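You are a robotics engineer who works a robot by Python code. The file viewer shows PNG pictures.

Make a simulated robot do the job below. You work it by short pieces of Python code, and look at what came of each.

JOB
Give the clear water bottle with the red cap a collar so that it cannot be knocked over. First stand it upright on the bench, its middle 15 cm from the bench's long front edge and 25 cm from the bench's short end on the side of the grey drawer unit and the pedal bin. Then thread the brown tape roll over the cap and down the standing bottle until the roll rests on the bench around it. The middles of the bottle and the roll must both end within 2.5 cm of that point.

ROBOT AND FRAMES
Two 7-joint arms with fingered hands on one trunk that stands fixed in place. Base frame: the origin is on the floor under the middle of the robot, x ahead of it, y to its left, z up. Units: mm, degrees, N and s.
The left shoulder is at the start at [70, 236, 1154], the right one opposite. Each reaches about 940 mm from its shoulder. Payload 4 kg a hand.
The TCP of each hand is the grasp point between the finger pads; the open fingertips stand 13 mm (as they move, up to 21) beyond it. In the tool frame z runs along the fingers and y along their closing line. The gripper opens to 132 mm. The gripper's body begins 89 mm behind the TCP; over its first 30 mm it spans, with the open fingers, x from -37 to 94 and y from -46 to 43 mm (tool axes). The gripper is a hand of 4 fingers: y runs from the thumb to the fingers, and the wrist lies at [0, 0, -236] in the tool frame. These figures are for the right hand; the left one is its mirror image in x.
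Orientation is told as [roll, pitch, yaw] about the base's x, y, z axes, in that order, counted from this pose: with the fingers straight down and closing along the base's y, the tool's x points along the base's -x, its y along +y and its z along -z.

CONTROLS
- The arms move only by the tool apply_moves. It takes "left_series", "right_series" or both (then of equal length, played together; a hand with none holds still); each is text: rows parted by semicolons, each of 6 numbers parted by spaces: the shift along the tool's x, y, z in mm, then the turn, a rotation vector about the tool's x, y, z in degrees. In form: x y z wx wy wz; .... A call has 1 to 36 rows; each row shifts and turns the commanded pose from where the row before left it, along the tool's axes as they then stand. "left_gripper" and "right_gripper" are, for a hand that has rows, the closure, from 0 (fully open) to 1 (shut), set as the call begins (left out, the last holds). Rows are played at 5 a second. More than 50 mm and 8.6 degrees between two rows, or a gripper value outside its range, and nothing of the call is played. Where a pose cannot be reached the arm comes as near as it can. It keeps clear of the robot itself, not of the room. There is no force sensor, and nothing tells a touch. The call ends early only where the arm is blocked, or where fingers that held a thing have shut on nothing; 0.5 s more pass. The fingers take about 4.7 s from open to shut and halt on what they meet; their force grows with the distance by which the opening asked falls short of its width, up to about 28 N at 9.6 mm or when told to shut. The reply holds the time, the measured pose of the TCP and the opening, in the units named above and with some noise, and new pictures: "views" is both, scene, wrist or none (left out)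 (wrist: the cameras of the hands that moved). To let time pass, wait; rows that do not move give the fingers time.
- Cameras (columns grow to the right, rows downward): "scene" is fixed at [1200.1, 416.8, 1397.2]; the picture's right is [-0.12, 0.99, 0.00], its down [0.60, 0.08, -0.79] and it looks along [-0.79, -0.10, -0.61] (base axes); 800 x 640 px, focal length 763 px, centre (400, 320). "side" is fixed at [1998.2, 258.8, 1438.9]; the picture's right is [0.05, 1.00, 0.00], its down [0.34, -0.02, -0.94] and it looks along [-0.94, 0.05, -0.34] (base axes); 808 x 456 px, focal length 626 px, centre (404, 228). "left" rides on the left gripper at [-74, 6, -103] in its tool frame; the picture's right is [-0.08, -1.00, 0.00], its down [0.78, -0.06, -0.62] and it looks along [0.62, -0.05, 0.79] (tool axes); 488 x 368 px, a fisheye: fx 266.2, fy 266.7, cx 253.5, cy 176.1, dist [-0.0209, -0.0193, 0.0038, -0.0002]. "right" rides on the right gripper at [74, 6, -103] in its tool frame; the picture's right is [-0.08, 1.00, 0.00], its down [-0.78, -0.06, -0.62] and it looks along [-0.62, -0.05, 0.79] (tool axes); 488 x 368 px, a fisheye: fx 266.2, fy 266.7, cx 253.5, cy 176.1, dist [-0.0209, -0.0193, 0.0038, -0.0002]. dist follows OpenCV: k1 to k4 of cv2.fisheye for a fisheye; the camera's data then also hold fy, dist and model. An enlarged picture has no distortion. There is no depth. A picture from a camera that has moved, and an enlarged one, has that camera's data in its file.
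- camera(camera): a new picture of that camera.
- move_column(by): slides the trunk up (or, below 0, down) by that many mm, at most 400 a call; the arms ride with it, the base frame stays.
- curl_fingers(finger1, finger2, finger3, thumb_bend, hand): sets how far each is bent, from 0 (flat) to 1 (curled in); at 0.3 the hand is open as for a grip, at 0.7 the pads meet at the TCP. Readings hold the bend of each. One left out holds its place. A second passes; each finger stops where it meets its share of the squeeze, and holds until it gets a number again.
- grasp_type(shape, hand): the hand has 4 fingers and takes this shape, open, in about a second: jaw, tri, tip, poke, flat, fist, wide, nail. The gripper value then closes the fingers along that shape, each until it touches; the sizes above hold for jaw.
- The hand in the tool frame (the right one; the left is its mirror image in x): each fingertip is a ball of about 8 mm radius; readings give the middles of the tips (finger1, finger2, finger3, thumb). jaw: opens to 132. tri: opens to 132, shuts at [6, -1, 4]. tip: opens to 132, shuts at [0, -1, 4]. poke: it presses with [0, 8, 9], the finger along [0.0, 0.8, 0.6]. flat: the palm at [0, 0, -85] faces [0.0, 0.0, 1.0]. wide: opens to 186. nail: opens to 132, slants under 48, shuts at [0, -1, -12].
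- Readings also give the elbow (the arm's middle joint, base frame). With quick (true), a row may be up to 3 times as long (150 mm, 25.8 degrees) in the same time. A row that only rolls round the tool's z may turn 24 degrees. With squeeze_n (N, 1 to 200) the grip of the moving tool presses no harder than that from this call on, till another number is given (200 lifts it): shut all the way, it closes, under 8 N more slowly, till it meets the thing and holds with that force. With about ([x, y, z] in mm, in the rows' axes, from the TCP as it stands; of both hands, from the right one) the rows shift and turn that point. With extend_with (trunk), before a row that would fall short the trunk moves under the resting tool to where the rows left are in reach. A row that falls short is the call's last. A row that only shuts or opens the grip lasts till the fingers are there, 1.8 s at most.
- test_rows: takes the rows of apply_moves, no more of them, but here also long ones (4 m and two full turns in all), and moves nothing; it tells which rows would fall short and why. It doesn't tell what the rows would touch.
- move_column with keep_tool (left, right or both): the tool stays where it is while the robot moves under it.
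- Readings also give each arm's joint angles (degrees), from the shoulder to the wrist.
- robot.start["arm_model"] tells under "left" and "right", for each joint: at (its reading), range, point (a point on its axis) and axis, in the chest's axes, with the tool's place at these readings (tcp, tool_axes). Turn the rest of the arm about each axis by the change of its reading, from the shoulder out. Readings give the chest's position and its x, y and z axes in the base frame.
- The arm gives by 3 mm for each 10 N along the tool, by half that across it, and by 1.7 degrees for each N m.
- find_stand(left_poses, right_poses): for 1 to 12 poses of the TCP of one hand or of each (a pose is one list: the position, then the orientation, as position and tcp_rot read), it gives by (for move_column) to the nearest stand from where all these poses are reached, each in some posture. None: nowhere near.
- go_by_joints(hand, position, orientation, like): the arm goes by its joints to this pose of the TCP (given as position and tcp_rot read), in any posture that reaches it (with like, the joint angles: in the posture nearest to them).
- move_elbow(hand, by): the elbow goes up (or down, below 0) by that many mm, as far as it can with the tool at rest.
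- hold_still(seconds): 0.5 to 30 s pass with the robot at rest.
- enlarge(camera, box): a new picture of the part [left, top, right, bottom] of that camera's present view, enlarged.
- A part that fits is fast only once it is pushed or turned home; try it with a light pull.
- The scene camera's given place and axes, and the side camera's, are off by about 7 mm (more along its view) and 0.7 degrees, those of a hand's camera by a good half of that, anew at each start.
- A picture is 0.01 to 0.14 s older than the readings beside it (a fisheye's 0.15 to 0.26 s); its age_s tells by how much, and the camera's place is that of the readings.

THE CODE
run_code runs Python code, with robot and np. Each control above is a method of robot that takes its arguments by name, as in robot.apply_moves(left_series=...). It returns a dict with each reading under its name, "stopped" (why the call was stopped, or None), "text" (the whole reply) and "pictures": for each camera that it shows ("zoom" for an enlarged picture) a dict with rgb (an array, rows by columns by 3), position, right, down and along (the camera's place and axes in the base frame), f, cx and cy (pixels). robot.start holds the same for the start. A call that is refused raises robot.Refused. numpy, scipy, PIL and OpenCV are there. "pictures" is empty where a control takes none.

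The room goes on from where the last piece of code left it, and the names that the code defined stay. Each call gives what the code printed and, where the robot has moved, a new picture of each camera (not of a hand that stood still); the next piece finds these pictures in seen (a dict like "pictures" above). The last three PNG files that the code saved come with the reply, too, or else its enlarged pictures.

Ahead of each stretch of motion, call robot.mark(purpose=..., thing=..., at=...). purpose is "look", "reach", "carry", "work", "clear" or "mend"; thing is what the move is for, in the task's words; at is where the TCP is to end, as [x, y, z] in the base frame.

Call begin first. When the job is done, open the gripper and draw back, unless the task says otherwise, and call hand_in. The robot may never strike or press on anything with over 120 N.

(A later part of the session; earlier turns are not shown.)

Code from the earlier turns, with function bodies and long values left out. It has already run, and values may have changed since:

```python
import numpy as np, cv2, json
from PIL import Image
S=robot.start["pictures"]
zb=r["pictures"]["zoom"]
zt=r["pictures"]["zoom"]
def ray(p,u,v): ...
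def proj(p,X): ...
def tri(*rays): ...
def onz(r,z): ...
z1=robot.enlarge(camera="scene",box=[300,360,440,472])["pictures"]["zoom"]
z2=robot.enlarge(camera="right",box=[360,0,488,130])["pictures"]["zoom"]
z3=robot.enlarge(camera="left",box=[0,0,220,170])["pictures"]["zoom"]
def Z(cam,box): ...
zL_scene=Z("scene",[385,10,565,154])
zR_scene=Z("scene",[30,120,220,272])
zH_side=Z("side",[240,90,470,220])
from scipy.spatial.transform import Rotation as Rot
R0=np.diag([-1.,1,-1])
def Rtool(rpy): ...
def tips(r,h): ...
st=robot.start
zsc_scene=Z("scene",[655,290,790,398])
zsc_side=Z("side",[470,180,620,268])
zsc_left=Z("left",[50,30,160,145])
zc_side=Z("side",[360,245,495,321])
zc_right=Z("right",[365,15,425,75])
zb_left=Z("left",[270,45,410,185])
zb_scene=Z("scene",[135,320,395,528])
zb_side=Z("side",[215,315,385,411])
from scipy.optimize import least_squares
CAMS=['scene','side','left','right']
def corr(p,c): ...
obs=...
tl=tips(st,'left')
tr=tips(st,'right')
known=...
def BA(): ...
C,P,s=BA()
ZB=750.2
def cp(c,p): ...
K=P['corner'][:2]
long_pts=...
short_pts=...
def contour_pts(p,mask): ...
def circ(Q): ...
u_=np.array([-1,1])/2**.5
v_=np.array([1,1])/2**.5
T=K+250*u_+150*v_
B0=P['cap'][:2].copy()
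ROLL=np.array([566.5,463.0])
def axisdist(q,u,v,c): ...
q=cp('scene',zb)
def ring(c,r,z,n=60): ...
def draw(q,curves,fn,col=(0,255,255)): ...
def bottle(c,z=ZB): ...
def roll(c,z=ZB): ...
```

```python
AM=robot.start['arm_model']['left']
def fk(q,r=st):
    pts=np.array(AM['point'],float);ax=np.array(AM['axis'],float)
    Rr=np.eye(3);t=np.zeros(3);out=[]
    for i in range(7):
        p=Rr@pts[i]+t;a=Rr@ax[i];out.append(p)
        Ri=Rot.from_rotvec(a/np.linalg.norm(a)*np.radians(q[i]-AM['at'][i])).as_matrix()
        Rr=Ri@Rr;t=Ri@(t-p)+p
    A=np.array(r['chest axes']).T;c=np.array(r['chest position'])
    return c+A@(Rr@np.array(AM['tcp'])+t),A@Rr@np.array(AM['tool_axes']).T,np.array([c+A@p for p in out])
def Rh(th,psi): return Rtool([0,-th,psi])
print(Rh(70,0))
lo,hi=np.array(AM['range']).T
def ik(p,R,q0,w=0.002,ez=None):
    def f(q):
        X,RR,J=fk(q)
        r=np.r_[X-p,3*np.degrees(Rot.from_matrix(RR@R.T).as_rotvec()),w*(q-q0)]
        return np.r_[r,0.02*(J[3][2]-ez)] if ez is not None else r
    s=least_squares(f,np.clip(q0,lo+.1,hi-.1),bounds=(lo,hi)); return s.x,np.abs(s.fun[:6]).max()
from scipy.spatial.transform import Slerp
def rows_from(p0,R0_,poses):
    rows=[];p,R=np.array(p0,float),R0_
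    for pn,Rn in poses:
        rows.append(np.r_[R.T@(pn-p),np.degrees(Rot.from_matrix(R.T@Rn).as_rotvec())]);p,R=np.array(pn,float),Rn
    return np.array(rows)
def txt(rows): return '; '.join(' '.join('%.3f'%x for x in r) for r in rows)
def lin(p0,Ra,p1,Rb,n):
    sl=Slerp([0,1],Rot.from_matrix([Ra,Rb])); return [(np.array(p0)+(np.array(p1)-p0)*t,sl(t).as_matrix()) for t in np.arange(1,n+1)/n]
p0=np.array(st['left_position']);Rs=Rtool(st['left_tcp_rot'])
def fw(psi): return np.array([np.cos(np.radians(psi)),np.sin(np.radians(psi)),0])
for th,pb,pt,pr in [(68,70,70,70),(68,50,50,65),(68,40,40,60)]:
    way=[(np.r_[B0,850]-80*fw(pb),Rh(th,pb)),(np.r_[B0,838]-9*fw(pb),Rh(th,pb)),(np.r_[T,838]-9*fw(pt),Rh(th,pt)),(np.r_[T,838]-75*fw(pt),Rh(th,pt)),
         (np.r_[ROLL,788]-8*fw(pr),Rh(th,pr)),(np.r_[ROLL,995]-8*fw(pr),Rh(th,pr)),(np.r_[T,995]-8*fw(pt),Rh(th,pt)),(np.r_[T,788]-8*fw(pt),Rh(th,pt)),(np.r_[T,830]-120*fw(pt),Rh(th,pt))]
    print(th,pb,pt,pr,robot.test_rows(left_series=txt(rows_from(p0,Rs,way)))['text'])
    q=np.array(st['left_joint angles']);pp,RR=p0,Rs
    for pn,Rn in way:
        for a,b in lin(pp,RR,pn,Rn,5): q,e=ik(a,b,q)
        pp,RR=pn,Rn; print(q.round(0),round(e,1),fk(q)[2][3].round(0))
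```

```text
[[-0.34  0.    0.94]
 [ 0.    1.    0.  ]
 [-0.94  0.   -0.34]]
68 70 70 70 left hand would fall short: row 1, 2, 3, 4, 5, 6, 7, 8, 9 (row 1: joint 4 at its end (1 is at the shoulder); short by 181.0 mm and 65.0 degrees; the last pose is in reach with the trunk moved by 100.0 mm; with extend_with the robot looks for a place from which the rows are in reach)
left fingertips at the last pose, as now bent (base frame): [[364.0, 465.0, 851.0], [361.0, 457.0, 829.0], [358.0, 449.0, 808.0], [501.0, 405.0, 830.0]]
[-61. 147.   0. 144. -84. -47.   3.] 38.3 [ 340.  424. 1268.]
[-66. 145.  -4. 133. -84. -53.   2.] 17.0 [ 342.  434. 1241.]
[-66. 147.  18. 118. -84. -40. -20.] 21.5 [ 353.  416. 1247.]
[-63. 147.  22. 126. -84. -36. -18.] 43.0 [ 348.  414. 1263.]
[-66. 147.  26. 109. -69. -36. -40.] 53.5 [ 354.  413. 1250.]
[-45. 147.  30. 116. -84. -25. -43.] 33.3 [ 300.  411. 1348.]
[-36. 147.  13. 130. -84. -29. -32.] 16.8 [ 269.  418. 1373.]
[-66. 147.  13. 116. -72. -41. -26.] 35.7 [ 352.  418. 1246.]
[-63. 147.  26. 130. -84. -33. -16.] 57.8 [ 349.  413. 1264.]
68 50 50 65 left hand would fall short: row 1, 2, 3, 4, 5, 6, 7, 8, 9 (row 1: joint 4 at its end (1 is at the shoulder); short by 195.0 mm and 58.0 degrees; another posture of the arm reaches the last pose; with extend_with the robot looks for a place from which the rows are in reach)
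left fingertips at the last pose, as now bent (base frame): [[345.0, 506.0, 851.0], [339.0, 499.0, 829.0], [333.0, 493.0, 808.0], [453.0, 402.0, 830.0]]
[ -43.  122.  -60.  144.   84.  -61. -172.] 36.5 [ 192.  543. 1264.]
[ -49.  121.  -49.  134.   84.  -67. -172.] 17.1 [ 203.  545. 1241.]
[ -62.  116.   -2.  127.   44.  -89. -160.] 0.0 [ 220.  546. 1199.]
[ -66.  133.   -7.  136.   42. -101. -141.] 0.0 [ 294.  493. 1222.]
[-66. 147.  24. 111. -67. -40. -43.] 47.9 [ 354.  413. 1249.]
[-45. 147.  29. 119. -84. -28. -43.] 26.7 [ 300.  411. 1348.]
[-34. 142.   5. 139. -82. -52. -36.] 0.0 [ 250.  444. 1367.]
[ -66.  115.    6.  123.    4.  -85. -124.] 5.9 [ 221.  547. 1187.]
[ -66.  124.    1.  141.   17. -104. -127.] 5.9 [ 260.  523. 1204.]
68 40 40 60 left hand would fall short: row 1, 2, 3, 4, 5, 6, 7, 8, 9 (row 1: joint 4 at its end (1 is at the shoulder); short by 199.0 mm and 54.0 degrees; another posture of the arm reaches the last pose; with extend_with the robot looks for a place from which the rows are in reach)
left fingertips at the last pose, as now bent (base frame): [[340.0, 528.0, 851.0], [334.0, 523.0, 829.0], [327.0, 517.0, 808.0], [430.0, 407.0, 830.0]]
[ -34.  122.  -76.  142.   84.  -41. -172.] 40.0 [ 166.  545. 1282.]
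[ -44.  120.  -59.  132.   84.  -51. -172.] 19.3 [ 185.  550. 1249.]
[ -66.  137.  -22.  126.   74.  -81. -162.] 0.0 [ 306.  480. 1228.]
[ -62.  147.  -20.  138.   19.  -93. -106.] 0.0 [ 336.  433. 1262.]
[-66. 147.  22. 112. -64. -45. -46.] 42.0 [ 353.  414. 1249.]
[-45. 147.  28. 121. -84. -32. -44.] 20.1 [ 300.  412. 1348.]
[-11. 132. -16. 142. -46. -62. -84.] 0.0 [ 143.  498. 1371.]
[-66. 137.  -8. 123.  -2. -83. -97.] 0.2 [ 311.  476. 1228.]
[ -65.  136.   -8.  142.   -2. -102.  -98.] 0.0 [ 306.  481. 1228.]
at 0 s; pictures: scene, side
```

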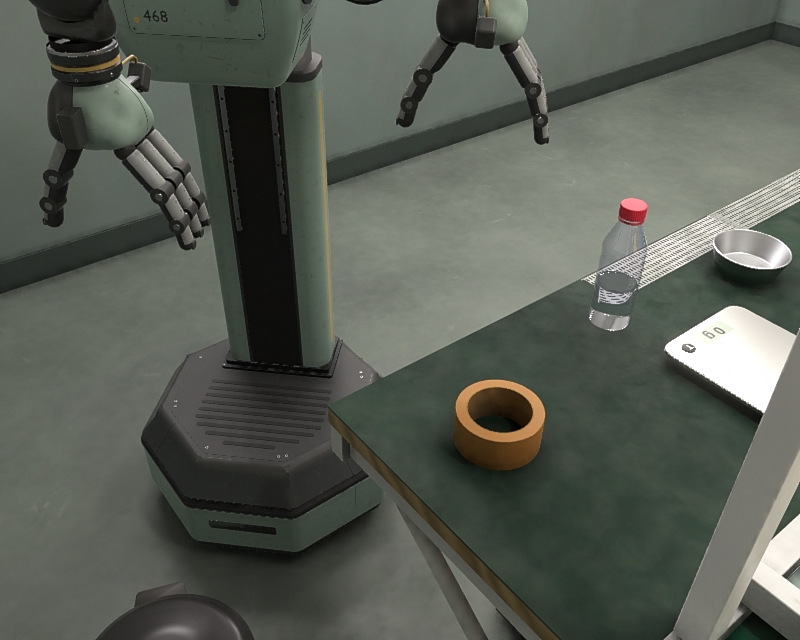

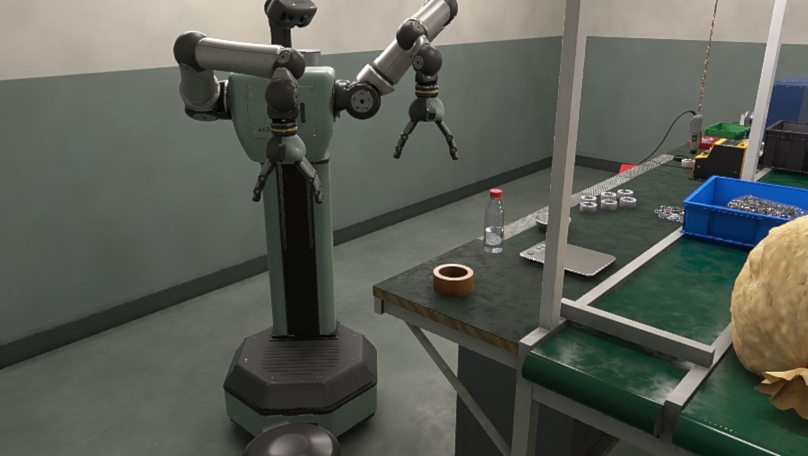

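```python
import time
PTS=np.array(AM['point'],float);AX=np.array(AM['axis'],float);AX/=np.linalg.norm(AX,axis=1)[:,None];AT=np.array(AM['at'])
def rod(a,t):
    Kx=np.array([[0,-a[2],a[1]],[a[2],0,-a[0]],[-a[1],a[0],0]]);return np.eye(3)+np.sin(t)*Kx+(1-np.cos(t))*Kx@Kx
CA=np.array(st['chest axes']).T;CP=np.array(st['chest position'])
def fk(q,dz=0):
    Rr=CA.copy();t=CP+[0,0,dz];ps=[];as_=[]
    for i in range(7):
        p=Rr@PTS[i]+t;a=Rr@AX[i];ps.append(p);as_.append(a)
        Ri=rod(a,np.radians(q[i]-AT[i]));Rr=Ri@Rr;t=Ri@(t-p)+p
    return Rr@np.array(AM['tcp'])+t,Rr@np.array(AM['tool_axes']).T,np.array(ps),np.array(as_)
mid=(lo+hi)/2;half=(hi-lo)/2
def ik(p,R,q0,dz=0,cen=0.,it=40):
    q=np.array(q0,float)
    for k in range(it):
        X,RR,ps,a=fk(q,dz)
        e=np.r_[p-X,200*cv2.Rodrigues(R@RR.T)[0].ravel()]
        if np.abs(e).max()<.05 and (cen==0 or k>it-8): break
        J=np.r_[np.cross(a,X-ps).T,200*a.T]
        free=np.ones(7,bool)
        for _ in range(3):
            Jf=J*free;Ji=Jf.T@np.linalg.inv(Jf@Jf.T+25*np.eye(6))
            dq=np.degrees(Ji@e)
            if cen and k<it-8: dq+=(np.eye(7)-Ji@Jf)@(-cen*((q-mid)/half)**5*free)
            bad=((q+dq<lo)&(q<=lo+1e-6))|((q+dq>hi)&(q>=hi-1e-6))
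            if not bad.any(): break
            free&=~bad
        m=np.abs(dq).max()
        if m>20: dq*=20/m
        q=np.clip(q+dq,lo,hi)
    return q,np.abs(e).max()
rng=np.random.default_rng(0)
def sols(p,R,dz,n=14):
    out=[]
    for i in range(n):
        q,e=ik(p,R,mid+half*rng.uniform(-.8,.8,7),dz,cen=15,it=50)
        if e<.5 and not any(np.abs(q-o).max()<20 for o in out): out.append(q)
    return out
t0=time.time()
th=68
for dz in (0,120):
  for nm,p,psi in [('preB',np.r_[B0,850]-80*fw(50),50),('B',np.r_[B0,838],50),('roll',np.r_[ROLL,788],65),('top',np.r_[T,995],50),('down',np.r_[T,788],50)]:
    for q in sols(p,Rh(th,psi),dz): print(dz,nm,q.round(0),fk(q,dz)[2][3].round(0),np.minimum(q-lo,hi-q).min().round(0))
print(time.time()-t0)
```

```text
0 B [ 94.  15. 130. 134.  55. -92. -91.] [ 399.  350. 1158.] 10.0
0 B [-29.  -8.  49. 135.  -5. -42. 110.] [-80. 211. 840.] 9.0
0 B [-54. 124. -18. 134. -60. -92. -44.] [ 238.  528. 1238.] 10.0
0 B [ 32. -23. 109. 134. -60. -48.  88.] [237. 126. 868.] 0.0
0 roll [ 12. -10.   3.  96.  71. -19.  68.] [174. 177. 826.] 13.0
0 roll [  71.   48. -122.   98.   61. -110.  172.] [ 301.  477. 1057.] 0.0
0 roll [  32.   48.  -50.  100.  -45. -107. -126.] [219. 479. 954.] 8.0
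0 top [ 50.  93. -80. 139.  59. -92. 144.] [  84.  583. 1149.] 5.0
0 top [ 30. -16.  28. 138.  75. -52.   2.] [261. 155. 873.] 6.0
0 top [-33. 142.   4. 138. -79. -52. -40.] [ 244.  447. 1369.] 5.0
0 top [-32.  67.  21. 139.  17. -90. 156.] [  28.  560. 1034.] 5.0
0 down [-16.   9.   9. 119.  47. -39.  87.] [  5. 293. 816.] 25.0
120 preB [-50.  -2.  22. 127.  25. -19. 110.] [-179.  232. 1029.] 16.0
120 preB [  70.   14.  147.  124.   70. -113. -103.] [ 373.  334. 1134.] 0.0
120 preB [ 41. -23. 140. 123. -78. -32.  75.] [ 267.  118. 1012.] 0.0
120 preB [  35.   79. -104.  124.  -74. -113.  -54.] [ 120.  569. 1189.] 2.0
120 B [-36.  -1.  33. 117.  13. -23. 110.] [-113.  244.  977.] 22.0
120 B [-49.  31.   8. 116.  45. -30. 130.] [-134.  419. 1059.] 17.0
120 B [ 34. -23. 118. 115. -55. -34.  68.] [244. 125. 993.] 0.0
120 roll [  75.   16. -143.   68.  -84.  -46.  -31.] [ 390.  314. 1161.] 0.0
120 roll [  46.   36. -105.   71.   77.  -95.  156.] [ 278.  416. 1061.] 7.0
120 roll [  44.   44.  -81.   81.  -34.  -95. -114.] [ 264.  452. 1082.] 20.0
120 roll [ 10.  -6.   1.  75.  65. -15.  92.] [164. 201. 940.] 17.0
120 top [ -8.   6.  11. 129.  56. -50.  66.] [ 53. 278. 928.] 15.0
120 top [  30.   89.  -59.  130.  -32.  -86. -128.] [ 102.  581. 1251.] 14.0
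120 top [ -37.   93.    2.  131.  -15.  -86. -137.] [ 108.  582. 1273.] 13.0
120 top [-61. 119.  -5. 128.  76. -89. 172.] [ 229.  541. 1326.] 0.0
120 top [ 99. -23. 146. 130. -40. -46.  11.] [ 396.  115. 1302.] 0.0
120 down [-15.  33. -20.  97.  60. -38. 122.] [ 21. 415. 980.] 24.0
120 down [-17.  11.   4.  99.  43. -25. 105.] [ -0. 302. 939.] 34.0
120 down [  75.   50. -140.   98.  -52.  -84.  -66.] [ 293.  490. 1190.] 7.0
120 down [  67.   56. -147.   98.   54.  -84. -161.] [ 251.  514. 1169.] 0.0
2.821417808532715
at 0 s; pictures: none, as the robot has not moved
```

```python
def plan(th,pb,pt,pr,pd):
    return [(np.r_[B0,900]-110*fw(pb)+[0,-20,0],Rh(th,pb)),(np.r_[B0,838]-9*fw(pb),Rh(th,pb)),(np.r_[T,838]-9*fw(pt),Rh(th,pt)),(np.r_[T,838]-75*fw(pt),Rh(th,pt)),
         (np.r_[ROLL,820]-110*fw(pr),Rh(th,pr)),(np.r_[ROLL,788]-8*fw(pr),Rh(th,pr)),(np.r_[ROLL,985]-8*fw(pr),Rh(th,pr)),(np.r_[T,985]-8*fw(pd),Rh(th,pd)),(np.r_[T,788]-8*fw(pd),Rh(th,pd)),(np.r_[T,850]-120*fw(pd),Rh(th,pd))]
for a in [(65,0,0,40,0),(65,0,10,40,10),(65,-10,10,35,0),(65,10,20,40,20)]:
    way=plan(*a)
    print(a,robot.test_rows(left_series=txt(rows_from(p0,Rs,way)))['text'])
    for dz in (0,120):
      q=np.array(st['left_joint angles']);pp,RR=p0+[0,0,dz],Rs
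      for pn,Rn in way:
        em=0
        for a_,b in lin(pp,RR,pn,Rn,10): q,e=ik(a_,b,q,dz,cen=2,it=14);em=max(em,e)
        pp,RR=pn,Rn; print(dz,q.round(0),round(em,1),fk(q,dz)[2][3].round(0))
```

```text
(65, 0, 0, 40, 0) left hand would fall short: row 1, 2, 3, 4, 5, 6, 7, 8, 10 (row 1: joint 2, 4, 7 at its end (1 is at the shoulder); short by 126.0 mm and 27.0 degrees; another posture of the arm reaches the last pose; with extend_with the robot looks for a place from which the rows are in reach)
left fingertips at the last pose, as now bent (base frame): [[364.0, 614.0, 870.0], [354.0, 614.0, 849.0], [345.0, 614.0, 828.0], [353.0, 464.0, 849.0]]
0 [   7.  120. -119.  112.   84.   18. -172.] 22.7 [  37.  551. 1299.]
0 [ -30.  112.  -80.  106.   84.   -2. -172.] 21.9 [ 124.  569. 1238.]
0 [ -51.  124.  -45.  114.   74.  -22. -172.] 8.6 [ 222.  534. 1249.]
0 [ -53.  125.  -55.  116.   84.  -17. -172.] 11.1 [ 222.  534. 1248.]
0 [ -66.  124.   11.  135.   23.  -95. -144.] 30.9 [ 265.  519. 1207.]
0 [-66. 133.  20. 117. -44. -70. -80.] 34.5 [ 306.  481. 1227.]
0 [-42. 141.  23. 129. -76. -49. -56.] 10.4 [ 275.  446. 1341.]
0 [  18.  130.  -70.  128.   31.   -6. -169.] 0.0 [  17.  520. 1349.]
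0 [ -66.  122.  -33.  107.   76.  -25. -172.] 0.8 [ 235.  539. 1199.]
0 [ -43.  123.  -67.  119.   84.   -8. -172.] 20.3 [ 190.  543. 1265.]
120 [  29.  100. -139.   95.   84.   13. -172.] 30.0 [  30.  581. 1297.]
120 [ -66.  100.  -44.   92.   84.   -5. -172.] 29.5 [ 112.  581. 1268.]
120 [ -66.  108.  -19.  101.   55.  -15. -172.] 34.6 [ 170.  569. 1286.]
120 [ -66.  108.  -30.  102.   67.  -12. -172.] 20.5 [ 164.  570. 1287.]
120 [ -66.  129.    3.  127.    8.  -83. -122.] 94.0 [ 282.  505. 1335.]
120 [ -66.  130.    4.  114.    9.  -73. -121.] 131.5 [ 286.  502. 1336.]
120 [-65. 146.  23. 120. -76. -60. -43.] 104.2 [ 349.  418. 1375.]
120 [ -39.  125.  -51.  117.   69.  -19. -172.] 0.0 [ 198.  534. 1399.]
120 [ -66.  103.  -12.  100.   43.  -12. -172.] 36.5 [ 146.  575. 1274.]
120 [ -66.  108.  -38.  103.   75.   -9. -172.] 33.6 [ 158.  572. 1287.]
(65, 0, 10, 40, 10) left hand would fall short: row 1, 2, 3, 4, 5, 6, 7, 8, 10 (row 1: joint 2, 4, 7 at its end (1 is at the shoulder); short by 126.0 mm and 27.0 degrees; another posture of the arm reaches the last pose; with extend_with the robot looks for a place from which the rows are in reach)
left fingertips at the last pose, as now bent (base frame): [[353.0, 595.0, 870.0], [343.0, 593.0, 849.0], [334.0, 591.0, 828.0], [368.0, 445.0, 849.0]]
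0 [   7.  120. -119.  112.   84.   18. -172.] 22.7 [  37.  551. 1299.]
0 [ -30.  112.  -80.  106.   84.   -2. -172.] 21.9 [ 124.  569. 1238.]
0 [ -55.  127.  -41.  120.   76.  -36. -172.] 9.0 [ 241.  524. 1247.]
0 [ -55.  129.  -52.  125.   84.  -30. -172.] 14.9 [ 245.  519. 1254.]
0 [ -66.  130.    5.  135.   33.  -94. -146.] 28.7 [ 288.  500. 1217.]
0 [-66. 147.  12. 116. -45. -62. -64.] 56.0 [ 351.  419. 1246.]
0 [-42. 141.  23. 129. -76. -49. -56.] 10.4 [ 275.  446. 1341.]
0 [  19.  130.  -67.  134.   26.  -21. -166.] 0.0 [  14.  520. 1347.]
0 [ -66.  123.  -30.  113.   75.  -37. -172.] 2.1 [ 242.  534. 1201.]
0 [ -47.  128.  -63.  130.   84.  -22. -172.] 25.0 [ 221.  524. 1276.]
120 [  29.  100. -139.   95.   84.   13. -172.] 30.0 [  30.  581. 1297.]
120 [ -66.  100.  -44.   92.   84.   -5. -172.] 29.5 [ 112.  581. 1268.]
120 [ -66.  107.  -16.  107.   53.  -28. -172.] 34.4 [ 170.  569. 1286.]
120 [ -66.  110.  -28.  111.   65.  -27. -172.] 24.3 [ 179.  565. 1293.]
120 [ -66.  126.    8.  127.  -12.  -83. -107.] 92.3 [ 274.  512. 1331.]
120 [ -66.  135.    4.  114.   -9.  -75. -101.] 134.5 [ 308.  479. 1346.]
120 [-65. 146.  23. 120. -76. -60. -43.] 110.4 [ 349.  418. 1375.]
120 [ -42.  126.  -47.  123.   69.  -33. -172.] 0.0 [ 209.  529. 1399.]
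120 [ -66.  101.   -9.  104.   40.  -23. -172.] 35.2 [ 138.  577. 1271.]
120 [ -66.  112.  -37.  114.   74.  -24. -172.] 32.8 [ 185.  563. 1298.]
(65, -10, 10, 35, 0) left hand would fall short: row 1, 2, 3, 4, 5, 6, 7, 10 (row 1: joint 2, 7 at its end (1 is at the shoulder); short by 146.0 mm and 31.0 degrees; another posture of the arm reaches the last pose; with extend_with the robot looks for a place from which the rows are in reach)
left fingertips at the last pose, as now bent (base frame): [[364.0, 614.0, 870.0], [354.0, 614.0, 849.0], [345.0, 614.0, 828.0], [354.0, 464.0, 849.0]]
0 [  13.  117. -121.  102.   84.   26. -172.] 10.7 [  22.  556. 1282.]
0 [ -26.  109.  -81.   98.   84.    8. -172.] 9.7 [ 111.  573. 1228.]
0 [ -55.  127.  -41.  120.   76.  -36. -172.] 5.7 [ 241.  524. 1247.]
0 [ -55.  129.  -52.  125.   84.  -30. -172.] 14.9 [ 245.  519. 1254.]
0 [ -66.  135.    2.  135.   29.  -92. -139.] 21.0 [ 306.  482. 1225.]
0 [ -66.  129.   13.  118.   -9.  -73. -113.] 18.2 [ 286.  501. 1217.]
0 [-38. 132.  21. 131. -68. -54. -71.] 13.0 [ 241.  484. 1328.]
0 [  18.  130.  -70.  128.   31.   -6. -169.] 0.0 [  18.  519. 1349.]
0 [ -66.  122.  -33.  107.   76.  -25. -172.] 0.8 [ 235.  539. 1199.]
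0 [ -43.  123.  -67.  119.   84.   -8. -172.] 20.3 [ 190.  543. 1265.]
120 [  46.  100. -147.   85.   84.   22. -172.] 35.3 [  21.  580. 1285.]
120 [ -66.   92.  -33.   81.   74.   12. -172.] 23.0 [  74.  583. 1247.]
120 [ -66.  107.  -16.  107.   53.  -28. -172.] 17.9 [ 170.  569. 1286.]
120 [ -66.  110.  -28.  111.   65.  -27. -172.] 24.3 [ 179.  565. 1293.]
120 [ -66.  137.   -3.  127.   16.  -80. -122.] 87.2 [ 312.  474. 1348.]
120 [ -66.  132.    3.  112.   11.  -69. -123.] 130.7 [ 295.  493. 1340.]
120 [-60. 140.  19. 123. -62. -66. -62.] 106.4 [ 321.  450. 1384.]
120 [ -38.  124.  -51.  117.   68.  -19. -172.] 0.0 [ 194.  536. 1399.]
120 [ -66.  103.  -12.  100.   43.  -12. -172.] 36.5 [ 146.  575. 1274.]
120 [ -66.  108.  -38.  103.   75.   -9. -172.] 33.6 [ 158.  572. 1287.]
(65, 10, 20, 40, 20) left hand would fall short: row 1, 2, 3, 4, 5, 6, 7, 8, 9, 10 (row 1: joint 4 at its end (1 is at the shoulder); short by 181.0 mm and 41.0 degrees; another posture of the arm reaches the last pose; with extend_with the robot looks for a place from which the rows are in reach)
left fingertips at the last pose, as now bent (base frame): [[345.0, 574.0, 870.0], [336.0, 570.0, 849.0], [327.0, 567.0, 828.0], [387.0, 429.0, 849.0]]
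0 [ 122.  147.  -86.  144.  -84.  -11. -172.] 83.4 [-165.  450. 1013.]
0 [ -34.  114.  -77.  114.   84.  -12. -172.] 78.6 [ 140.  564. 1246.]
0 [ -56.  128.  -36.  124.   75.  -50. -171.] 12.3 [ 252.  518. 1245.]
0 [ -57.  133.  -46.  132.   84.  -46. -172.] 17.6 [ 268.  504. 1255.]
0 [ -66.  123.   11.  135.   22.  -95. -145.] 34.2 [ 261.  522. 1206.]
0 [-66. 132.  20. 116. -44. -70. -80.] 34.8 [ 303.  484. 1226.]
0 [-42. 141.  23. 129. -76. -49. -56.] 10.4 [ 275.  446. 1341.]
0 [  20.  128.  -62.  139.   17.  -37. -159.] 0.0 [  17.  526. 1338.]
0 [ -66.  123.  -25.  117.   72.  -49. -172.] 2.7 [ 242.  534. 1200.]
0 [ -66.  141.  -41.  137.   84.  -58. -172.] 46.3 [ 314.  470. 1237.]
120 [   3.  101. -117.  105.   84.    3. -172.] 42.9 [  54.  581. 1311.]
120 [ -66.  101.  -44.   99.   84.  -14. -172.] 40.3 [ 121.  580. 1273.]
120 [ -66.  105.  -10.  112.   48.  -39. -172.] 34.1 [ 160.  572. 1281.]
120 [ -66.  111.  -23.  118.   60.  -41. -172.] 27.7 [ 184.  564. 1293.]
120 [ -66.  126.    8.  128.  -11.  -83. -108.] 93.9 [ 271.  514. 1330.]
120 [ -66.  136.    3.  114.   -7.  -73. -101.] 130.9 [ 313.  474. 1348.]
120 [-65. 146.  23. 120. -76. -60. -43.] 102.0 [ 349.  418. 1375.]
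120 [ -47.  129.  -41.  127.   70.  -48. -170.] 0.0 [ 235.  517. 1397.]
120 [ -66.   99.   -6.  109.   38.  -32. -172.] 34.4 [ 129.  579. 1266.]
120 [ -66.  115.  -32.  123.   69.  -40. -172.] 34.5 [ 203.  556. 1304.]
at 0 s; pictures: scene, side
```

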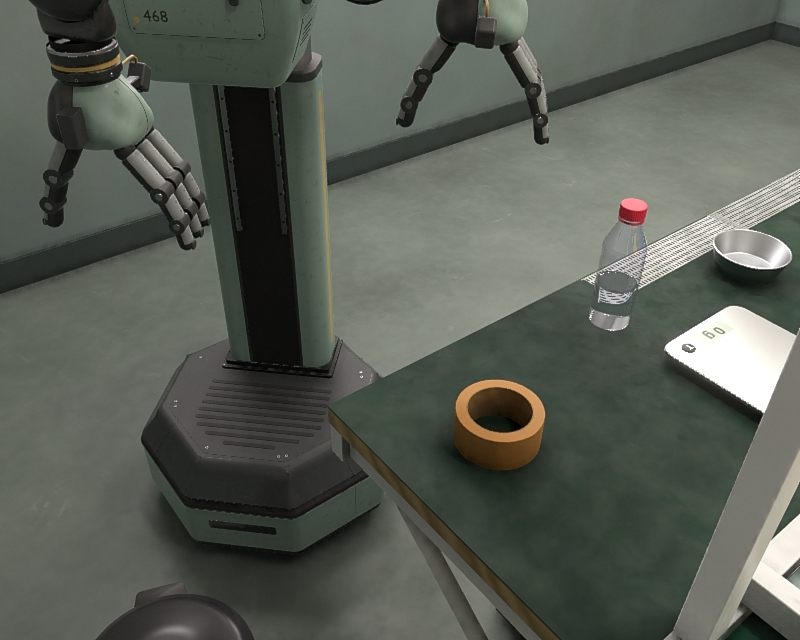

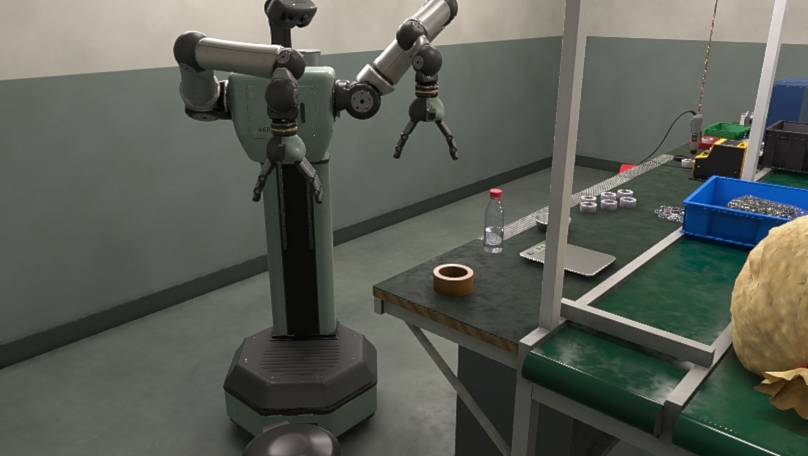

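```python
qs=np.array(st['left_joint angles'])
HP=np.array([[x,y,z] for x in(-33,33) for y,z in((84,13),(80,-17),(69,-50),(46,-90),(46,-138),(-46,-138),(-46,-90))]+[[0,-85,13],[0,-70,-50],[-94,6,-89],[-94,6,-119],[0,0,-236]],float)
def simj(qa,qb,dz,verbose=False):
    Xa=fk(qa,dz)[0];Xb=fk(qb,dz)[0];d=(Xb-Xa)/np.linalg.norm(Xb-Xa)
    dev=0;cl=1e9;zmin=1e9;L=0;A=0;prev=None
    for t in np.linspace(0,1,31):
        X,R,ps,_=fk(qa+(qb-qa)*t,dz);H=X+HP@R.T
        dev=max(dev,np.linalg.norm(np.cross(X-Xa,d)))
        dr=np.maximum(np.linalg.norm(H[:,:2]-B0,axis=1)-29,0);dzz=np.maximum(H[:,2]-933,0)
        cl=min(cl,np.hypot(dr,dzz).min());zmin=min(zmin,H[:,2].min())
        if prev: L+=np.linalg.norm(X-prev[0]);A+=np.degrees(Rot.from_matrix(R@prev[1].T).magnitude())
        prev=(X,R)
        if verbose and round(t*30)%3==0: print(round(t,2),X.round(0),R[:,2].round(2),R[:,1].round(2),'elb',ps[3].round(0),'wr',ps[5].round(0))
    return np.round([dev,cl,zmin,L,A])
for dz in (100,150):
  for psi in (20,35,50):
    for back,z in ((110,900),(110,980)):
      p=np.r_[B0,z]-back*fw(psi)
      for seed in ([-50,-2,22,127,25,-19,110],[-10,10,70,120,-20,-19,100],[-30,40,30,120,20,-19,140]):
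        q,e=ik(p,Rh(66,psi),np.array(seed,float),dz)
        if e<.5: print(dz,psi,z,q.round(0),fk(q,dz)[2][3].round(0),simj(qs,q,dz))
```

```text
100 20 900 [-65.   1.  57. 126. -26.   5. 133.] [-236.  270. 1090.] [199.   0. 865. 667. 350.]
100 20 900 [-42.  -8.  78. 124. -56.  -0. 126.] [-158.  217.  990.] [136.  16. 865. 663. 352.]
100 20 900 [-65.   2.  57. 126. -26.   5. 133.] [-237.  270. 1091.] [200.   0. 865. 668. 350.]
100 20 980 [-66.   0.  71. 135. -36.   3. 145.] [-242.  267. 1101.] [179.  43. 945. 643. 351.]
100 20 980 [-46.  -4.  85. 134. -60.   0. 142.] [-179.  244. 1010.] [125.  70. 945. 623. 352.]
100 20 980 [-65.   0.  72. 135. -37.   3. 145.] [-240.  265. 1097.] [177.  45. 945. 642. 351.]
100 35 900 [-64.  -5.  44. 136.  -9. -13. 128.] [-232.  224. 1079.] [230.   3. 865. 708. 359.]
100 35 900 [-37. -22.  72. 136. -44. -16. 122.] [-121.  131.  981.] [156.  14. 865. 722. 359.]
100 35 900 [-66.  -3.  42. 136.  -5. -13. 129.] [-238.  236. 1089.] [235.   5. 865. 709. 359.]
100 50 900 [-58.  -5.  23. 142.  25. -28. 109.] [-209.  218. 1045.] [252.  14. 865. 784. 365.]
100 50 900 [-47. -22.  38. 142.   3. -28. 106.] [-155.  122. 1013.] [226.   7. 865. 793. 363.]
100 50 900 [-61.   3.  18. 142.  33. -28. 110.] [-217.  260. 1057.] [258.  15. 865. 784. 365.]
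150 20 900 [-66.   6.  47. 119. -17.   8. 129.] [-235.  291. 1143.] [211.   0. 865. 688. 350.]
150 20 900 [-40.  -9.  73. 117. -53.   1. 117.] [-148.  211. 1033.] [141.  23. 865. 694. 352.]
150 20 900 [-65.   5.  48. 119. -18.   8. 129.] [-233.  288. 1140.] [209.   0. 865. 687. 350.]
150 20 980 [-64.   0.  63. 130. -32.   4. 137.] [-236.  263. 1138.] [190.  50. 945. 656. 350.]
150 20 980 [-43.  -7.  80. 129. -57.  -0. 131.] [-166.  225. 1047.] [133.  74. 945. 646. 352.]
150 20 980 [-65.   0.  62. 130. -30.   4. 137.] [-238.  265. 1143.] [193.  49. 945. 657. 350.]
150 35 900 [-66.   2.  33. 129.   5.  -9. 126.] [-235.  263. 1137.] [241.   1. 865. 722. 359.]
150 35 900 [-39. -22.  64. 128. -36. -11. 114.] [-127.  130. 1036.] [169.  15. 865. 748. 358.]
150 35 900 [-64.  -1.  36. 129.   1.  -9. 124.] [-230.  246. 1126.] [236.   0. 865. 721. 359.]
150 35 980 [-66.  -5.  47. 141. -10. -16. 133.] [-239.  229. 1143.] [231.  50. 945. 702. 360.]
150 35 980 [-38. -20.  74. 140. -46. -17. 128.] [-130.  142. 1034.] [154.  75. 945. 700. 359.]
150 35 980 [-65.  -5.  48. 141. -11. -16. 133.] [-238.  227. 1140.] [229.  51. 945. 701. 360.]
150 50 900 [-55.  -5.  21. 133.  25. -21. 109.] [-199.  215. 1082.] [247.   8. 865. 781. 365.]
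150 50 900 [-47. -21.  35. 134.   6. -20. 104.] [-153.  126. 1058.] [225.   7. 865. 799. 363.]
150 50 900 [-58.   3.  15. 133.  35. -22. 111.] [-208.  262. 1095.] [254.  10. 865. 776. 365.]
at 0 s; pictures: none, as the robot has not moved
```

```python
FL=np.diag([-1.,-1,1])
def Ru(th,psi): return Rh(th,psi)@FL     # camera underneath
def planB(th,y1,y2,pr,pd):
    return [(np.r_[B0,980],Rtool([0,0,y1])),(np.r_[B0,928],Rtool([0,0,y1])),(np.r_[T,928],Rtool([0,0,y2])),(np.r_[T,970],Rtool([0,0,y2])),
         (np.r_[ROLL,900]-60*fw(pr),Ru(th,pr)),(np.r_[ROLL,786]-4*fw(pr),Ru(th,pr)),(np.r_[ROLL,985]-4*fw(pr),Ru(th,pr)),(np.r_[T,985]-4*fw(pd),Ru(th,pd)),(np.r_[T,786]-4*fw(pd),Ru(th,pd)),(np.r_[T,880]-120*fw(pd),Ru(th,pd))]
for a in [(50,80,130,40,40),(50,80,130,55,55)]:
    way=planB(*a)
    print(a,robot.test_rows(left_series=txt(rows_from(p0,Rs,way)))['text'])
    for dz in (0,-100,-200):
      q=np.array(st['left_joint angles']);pp,RR=p0+[0,0,dz],Rs
      for pn,Rn in way:
        em=0
        for a_,b in lin(pp,RR,pn,Rn,10): q,e=ik(a_,b,q,dz,cen=2,it=14);em=max(em,e)
        pp,RR=pn,Rn; print(dz,q.round(0),round(em,1),fk(q,dz)[2][3].round(0))
```

```text
(50, 80, 130, 40, 40) left hand would fall short: row 10 (row 10: joint 4, 5 at its end (1 is at the shoulder); short by 38.0 mm and 0.0 degrees; the last pose is in reach with the trunk moved by 100.0 mm; with extend_with the robot looks for a place from which the rows are in reach)
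left fingertips at the last pose, as now bent (base frame): [[417.0, 400.0, 860.0], [428.0, 409.0, 878.0], [440.0, 419.0, 896.0], [331.0, 523.0, 879.0]]
0 [ 13. 128. -30. 105. -67.  33. -93.] 0.0 [  50.  516. 1359.]
0 [ 10. 126. -34. 107. -59.  28. -90.] 0.0 [  61.  526. 1347.]
0 [-26. 127.   5.  94. -61.  31. -27.] 0.0 [ 191.  510. 1331.]
0 [-22. 131.   3.  93. -62.  36. -28.] 0.0 [ 185.  495. 1356.]
0 [-46. 139.  23. 132. -68. -41. 122.] 0.0 [ 286.  451. 1321.]
0 [-66. 136.  24. 113. -49. -50. 103.] 0.0 [ 316.  469. 1233.]
0 [-33. 131.  25. 124. -67. -30. 101.] 0.0 [ 222.  489. 1338.]
0 [ 10. 114. -13. 135. -64. -35.  81.] 0.0 [  77.  555. 1292.]
0 [ -8.  93. -28. 124. -23. -60.  45.] 0.0 [  98.  582. 1156.]
0 [-40. 103.  20. 144. -84. -57. 108.] 23.9 [ 148.  571. 1201.]
-100 [  10.  138.  -24.   98.  -73.   45. -100.] 0.0 [  53.  476. 1306.]
-100 [ 11. 136. -28. 103. -66.  40. -94.] 0.0 [  52.  489. 1293.]
-100 [-19. 136.   2.  90. -67.  43. -32.] 0.0 [ 179.  476. 1282.]
-100 [-17. 141.   0.  86. -68.  49. -35.] 0.0 [ 179.  454. 1303.]
-100 [-26. 140.  21. 135. -68. -26. 115.] 0.0 [ 217.  449. 1287.]
-100 [-48. 133.  22. 121. -58. -41. 104.] 0.0 [ 273.  479. 1198.]
-100 [-19. 133.  25. 122. -71. -16.  96.] 0.0 [ 177.  478. 1281.]
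-100 [ 17. 122.  -5. 133. -70. -18.  81.] 0.0 [  47.  530. 1238.]
-100 [ -2. 106. -19. 132. -50. -50.  73.] 0.0 [ 103.  571. 1140.]
-100 [  6. 111.   3. 144. -84. -20.  97.] 32.3 [  89.  559. 1180.]
-200 [   4.  147.  -21.   84.  -84.   58. -115.] 3.1 [  77.  433. 1241.]
-200 [   7.  145.  -25.   93.  -73.   54. -104.] 0.6 [  66.  443. 1234.]
-200 [-17. 147.  -1.  79. -74.  58. -43.] 0.0 [ 186.  425. 1222.]
-200 [-17. 147.   3.  73. -84.  58. -52.] 6.8 [ 186.  423. 1224.]
-200 [-11. 140.  23. 132. -71. -10. 106.] 0.0 [ 151.  446. 1219.]
-200 [-31. 134.  21. 124. -64. -29. 102.] 0.0 [ 222.  477. 1153.]
-200 [ -9. 138.  27. 114. -73.  -3.  88.] 0.0 [ 142.  455. 1215.]
-200 [ 19. 129.   5. 124. -73.  -3.  76.] 0.0 [  27.  501. 1175.]
-200 [  7. 118. -14. 135. -60. -34.  82.] 0.0 [  80.  544. 1115.]
-200 [ 21. 121.   8. 144. -84.  -1.  93.] 22.3 [  33.  529. 1138.]
(50, 80, 130, 55, 55) left hand would fall short: row 6, 10 (row 6: joint 1, 2 at its end (1 is at the shoulder); short by 32.0 mm and 0.0 degrees; the last pose is in reach with the trunk moved by 50.0 mm; with extend_with the robot looks for a place from which the rows are in reach)
left fingertips at the last pose, as now bent (base frame): [[455.0, 391.0, 860.0], [464.0, 403.0, 878.0], [472.0, 415.0, 896.0], [340.0, 488.0, 879.0]]
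0 [ 13. 128. -30. 105. -67.  33. -93.] 0.0 [  50.  516. 1359.]
0 [ 10. 126. -34. 107. -59.  28. -90.] 0.0 [  61.  526. 1347.]
0 [-26. 127.   5.  94. -61.  31. -27.] 0.0 [ 191.  510. 1331.]
0 [-22. 131.   3.  93. -62.  36. -28.] 0.0 [ 185.  495. 1356.]
0 [-57. 147.  36. 122. -84. -28. 141.] 0.0 [ 335.  409. 1299.]
0 [-66. 147.  23. 109. -60. -36. 127.] 8.9 [ 354.  414. 1249.]
0 [-40. 143.  29. 117. -77. -21. 122.] 2.7 [ 276.  432. 1354.]
0 [-18. 129.   7. 132. -72. -29. 114.] 0.0 [ 168.  501. 1357.]
0 [-61. 130.  14. 119. -59. -52. 121.] 0.0 [ 285.  496. 1239.]
0 [-53. 147.  21. 144. -84. -36. 161.] 4.9 [ 324.  415. 1312.]
-100 [  10.  138.  -24.   98.  -73.   45. -100.] 0.0 [  53.  476. 1306.]
-100 [ 11. 136. -28. 103. -66.  40. -94.] 0.0 [  52.  489. 1293.]
-100 [-19. 136.   2.  90. -67.  43. -32.] 0.0 [ 179.  476. 1282.]
-100 [-17. 141.   0.  86. -68.  49. -35.] 0.0 [ 179.  454. 1303.]
-100 [-39. 147.  34. 125. -83. -16. 133.] 0.0 [ 280.  409. 1271.]
-100 [-55. 145.  28. 114. -72. -30. 128.] 0.0 [ 325.  423. 1199.]
-100 [-27. 144.  29. 115. -79.  -9. 113.] 0.0 [ 227.  425. 1301.]
-100 [ -3. 134.   8. 130. -75. -14. 105.] 0.0 [ 113.  483. 1295.]
-100 [-38. 130.   8. 128. -65. -42. 120.] 0.0 [ 235.  497. 1214.]
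-100 [-30. 142.  25. 144. -84. -15. 143.] 18.0 [ 236.  437. 1285.]
-200 [   4.  147.  -21.   84.  -84.   58. -115.] 3.1 [  77.  433. 1241.]
-200 [   7.  145.  -25.   93.  -73.   54. -104.] 0.6 [  66.  443. 1234.]
-200 [-17. 147.  -1.  79. -74.  58. -43.] 0.0 [ 186.  425. 1222.]
-200 [-17. 147.   3.  73. -84.  58. -52.] 6.8 [ 186.  423. 1224.]
-200 [-25. 147.  35. 123. -84.  -4. 121.] 0.9 [ 220.  409. 1217.]
-200 [-39. 145.  27. 118. -75. -20. 122.] 0.0 [ 275.  425. 1162.]
-200 [-18. 147.  31. 107. -82.   1. 102.] 0.0 [ 190.  410. 1230.]
-200 [  5. 139.  12. 121. -78.  -1.  95.] 0.0 [  76.  459. 1221.]
-200 [-17. 133.   4. 132. -69. -28. 114.] 0.0 [ 171.  488. 1171.]
-200 [ -7. 141.  25. 144. -84.   1. 127.] 10.0 [ 131.  443. 1227.]
at 0 s; pictures: scene, side
```

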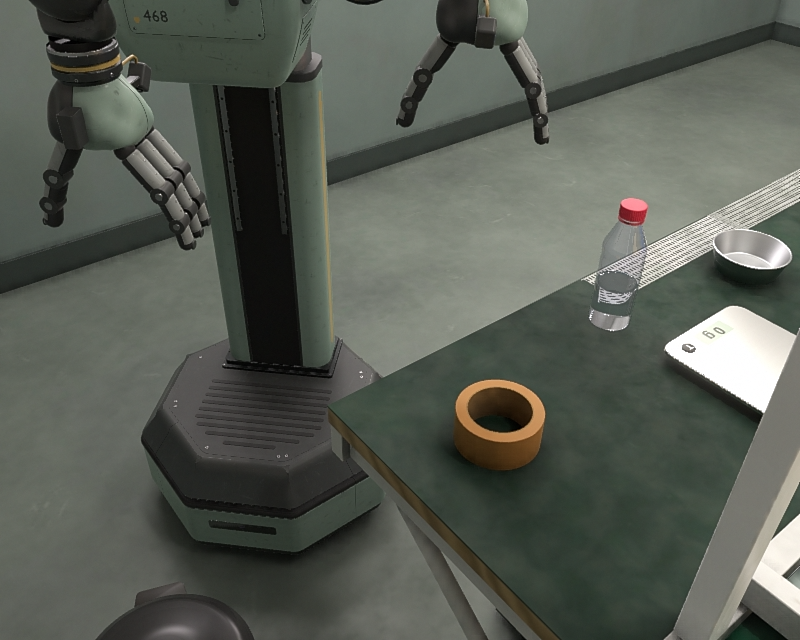

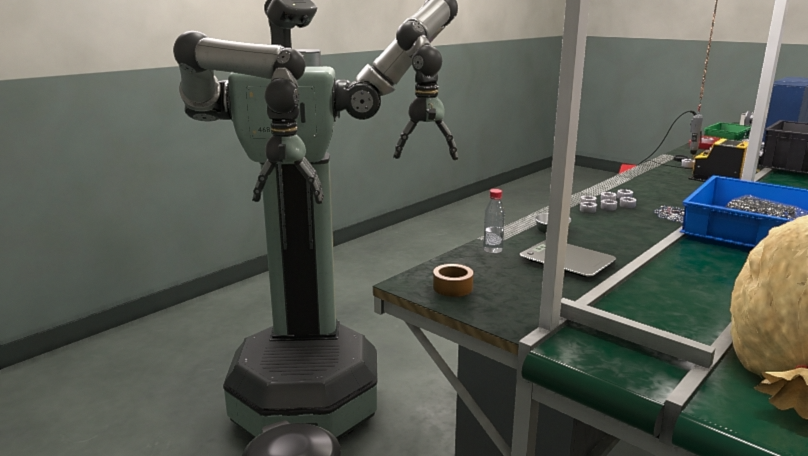

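```python
from scipy.special import comb
def bez(ctrl,n=400):
    ctrl=np.array(ctrl,float);k=len(ctrl)-1;t=np.linspace(0,1,n)[:,None]
    return sum(comb(k,i)*t**i*(1-t)**(k-i)*ctrl[i] for i in range(k+1))
def ease(n,a=.25,b=.35):
    t=(np.arange(n)+.5)/n;v=np.minimum(1,np.minimum(t/a,(1-t)/b));return np.cumsum(v)/v.sum()
def along(curve,s):
    L=np.r_[0,np.cumsum(np.linalg.norm(np.diff(curve,axis=0),axis=1))]
    return np.stack([np.interp(s*L[-1],L,curve[:,i]) for i in range(3)],1)
def slerp(Ra,Rb,s): return Slerp([0,1],Rot.from_matrix([Ra,Rb]))(np.clip(s,0,1)).as_matrix()
cmd=[p0.copy(),Rs.copy()]
def show(r):
    print(r['stopped'],{k:r[k] for k in ('time','left_position','left_tcp_rot','left_width','left_bend','left_fingertips','left_joint angles','left_elbow','chest position')})
    print('cmd',cmd[0],Rot.from_matrix(cmd[1]@R0.T).as_euler('xyz',degrees=True))
def play(poses,**kw):
    global last
    rows=rows_from(cmd[0],cmd[1],poses)
    last=robot.apply_moves(left_series=txt(rows),**kw)
    cmd[0],cmd[1]=np.array(poses[-1][0],float),poses[-1][1]
    show(last);return last
way=planB(51,115,155,30,15);way[-1]=(np.r_[T,960]-70*fw(15),Ru(51,15))
print(robot.test_rows(left_series=txt(rows_from(p0,Rs,way)))['text'])
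G=np.r_[B0,935.]
n=20
pos=along(bez([p0,np.r_[B0+[10,-30],1045],np.r_[B0,1020],G]),ease(n,.25,.45))
Rr=slerp(Rs,Rtool([0,0,115]),np.r_[ease(17,.15,.2),np.ones(3)])
poses=list(zip(pos,Rr));rows=rows_from(*cmd,poses)
print(np.linalg.norm(rows[:,:3],axis=1).max(),np.linalg.norm(rows[:,3:],axis=1).max()); print(pos[-8:])
t=robot.test_rows(left_series=txt(rows))['text'];print(t)
if 'fall short' not in t:
    robot.mark(purpose="reach",thing="clear water bottle with the red cap",at=G.round(1).tolist())
    play(poses,left_gripper=0.47)
    za=Z("scene",[540,130,720,274]);zb2=Z("side",[430,150,570,229]);zc=Z("left",[170,100,330,260])
```

```text
every row is in reach
left fingertips at the last pose, as now bent (base frame): [[411.0, 448.0, 940.0], [425.0, 452.0, 958.0], [439.0, 456.0, 976.0], [386.0, 597.0, 959.0]]
21.827267336195334 8.16283924843426
[[324.09 602.56 993.06]
 [322.4  607.75 978.3 ]
 [321.58 610.27 965.23]
 [321.2  611.41 954.39]
 [321.05 611.87 945.91]
 [321.   612.02 939.85]
 [320.99 612.05 936.21]
 [320.99 612.05 935.  ]]
every row is in reach
left fingertips at the last pose, as now bent (base frame): [[243.0, 600.0, 931.0], [253.0, 579.0, 931.0], [263.0, 558.0, 931.0], [389.0, 642.0, 932.0]]
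None {'time': 5.0, 'left_position': [321.0, 610.8, 935.7], 'left_tcp_rot': [0.3, 0.0, 114.6], 'left_width': 70.8, 'left_bend': [0.49, 0.49, 0.49, 0.48], 'left_fingertips': [[-22.8, 42.4, 4.7], [0.0, 41.5, 5.0], [23.2, 42.1, 4.2], [-0.2, -45.1, 3.4]], 'left_joint angles': [17.2, 122.0, -32.7, 106.8, -68.7, 25.6, -57.5], 'left_elbow': [42.8, 538.6, 1322.6], 'chest position': [2.5, 3.1, 1154.2]}
cmd [320.99 612.05 935.  ] [  0.   0. 115.]
at 5 s; pictures: scene, left, side, 034_zoom.png, 035_zoom.png, 036_zoom.png
```

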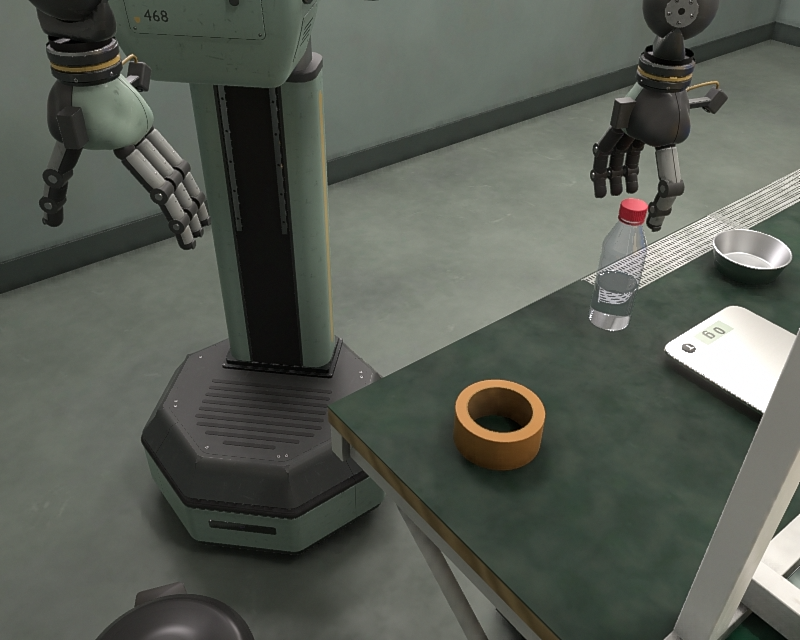

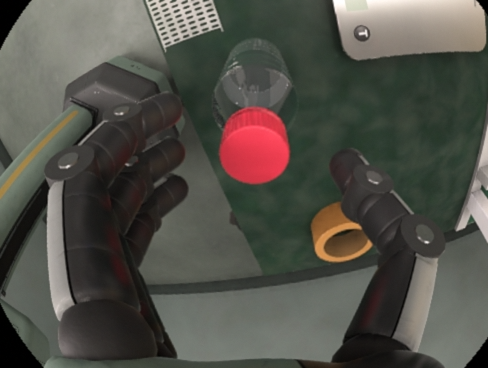

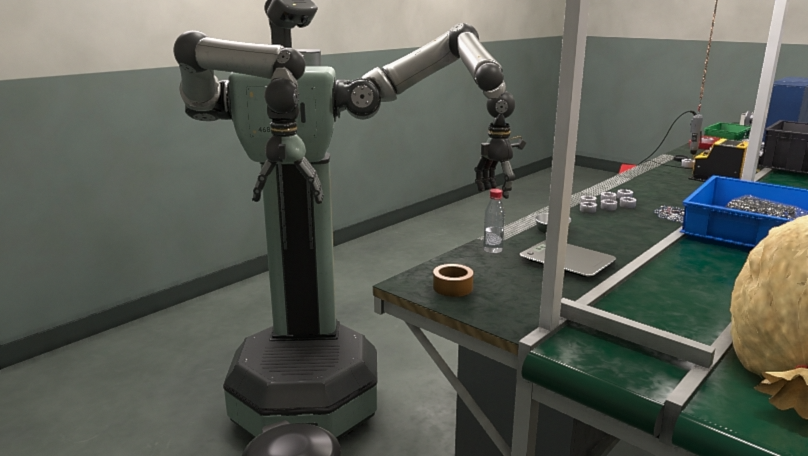

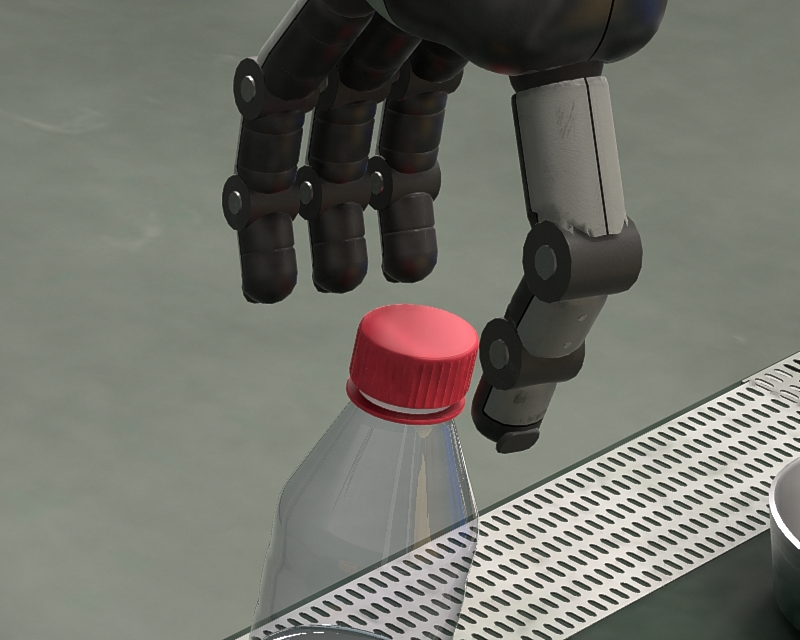

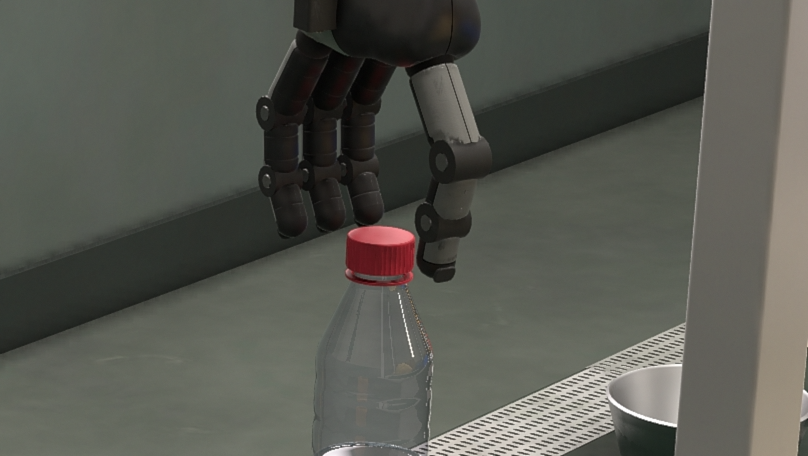

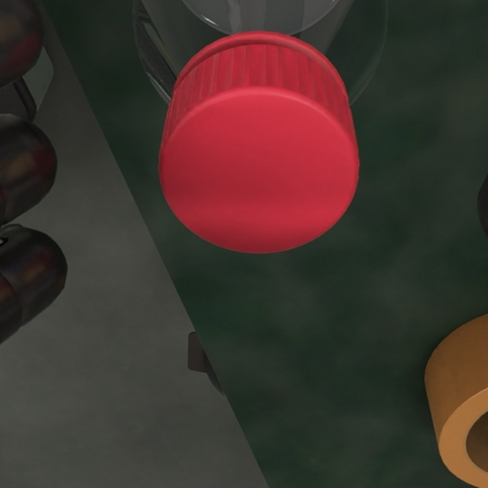

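```python
X,e=tri(ray(cp('left',zc),259.5,171),ray(cp('scene',za),418.5,331),ray(cp('side',zb2),381,235));print(X,e)
Rm=Rtool(last['left_tcp_rot']);print(Rm.T@(X-last['left_position']))
print(onz(ray(cp('left',zc),259.5,171),932))
print(proj(cp('scene',za),tips(last,'left')),proj(cp('side',zb2),tips(last,'left')))
```

```text
[317.26 612.97 930.74] [np.float64(0.6006320453878796), np.float64(0.41459271632035694), np.float64(0.5092337458267231)]
[-3.54  2.47  4.97]
[316.92 614.38 932.  ]
[[405.27 256.4 ]
 [337.68 268.91]
 [266.08 275.96]
 [504.01 410.1 ]] [[366.43 209.67]
 [329.8  216.67]
 [290.44 220.95]
 [434.5  259.66]]
at 5 s; pictures: none, as the robot has not moved
```

```python
zl1=Z("left",[130,0,410,200]);zl2=Z("left",[130,75,380,290])
r1=last
print(proj(cp('left',zl2),tips(last,'left')))
for n in ('strip','d1','d2'): print(n,proj(cp('left',zl1),P[n]))
print(proj(cp('left',zl2),P['corner']),proj(cp('left',zl2),np.r_[ROLL,795]))
Image.fromarray(cv2.resize(zl1['rgb'],None,fx=2,fy=2,interpolation=cv2.INTER_CUBIC)).save('a1.png')
Image.fromarray(cv2.resize((255*(zl2['rgb']/255)**.6).astype(np.uint8),None,fx=2,fy=2,interpolation=cv2.INTER_CUBIC)).save('a2.png')
```

```text
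[[ 90.65 122.96]
 [104.47 197.11]
 [110.04 259.13]
 [402.79 219.6 ]]
strip [[ 84.49 213.61]]
d1 [[349.77 137.78]]
d2 [[389.05 125.1 ]]
[[261.82 404.7 ]] [[406.99 350.83]]
at 5 s; pictures: a1.png, a2.png
```

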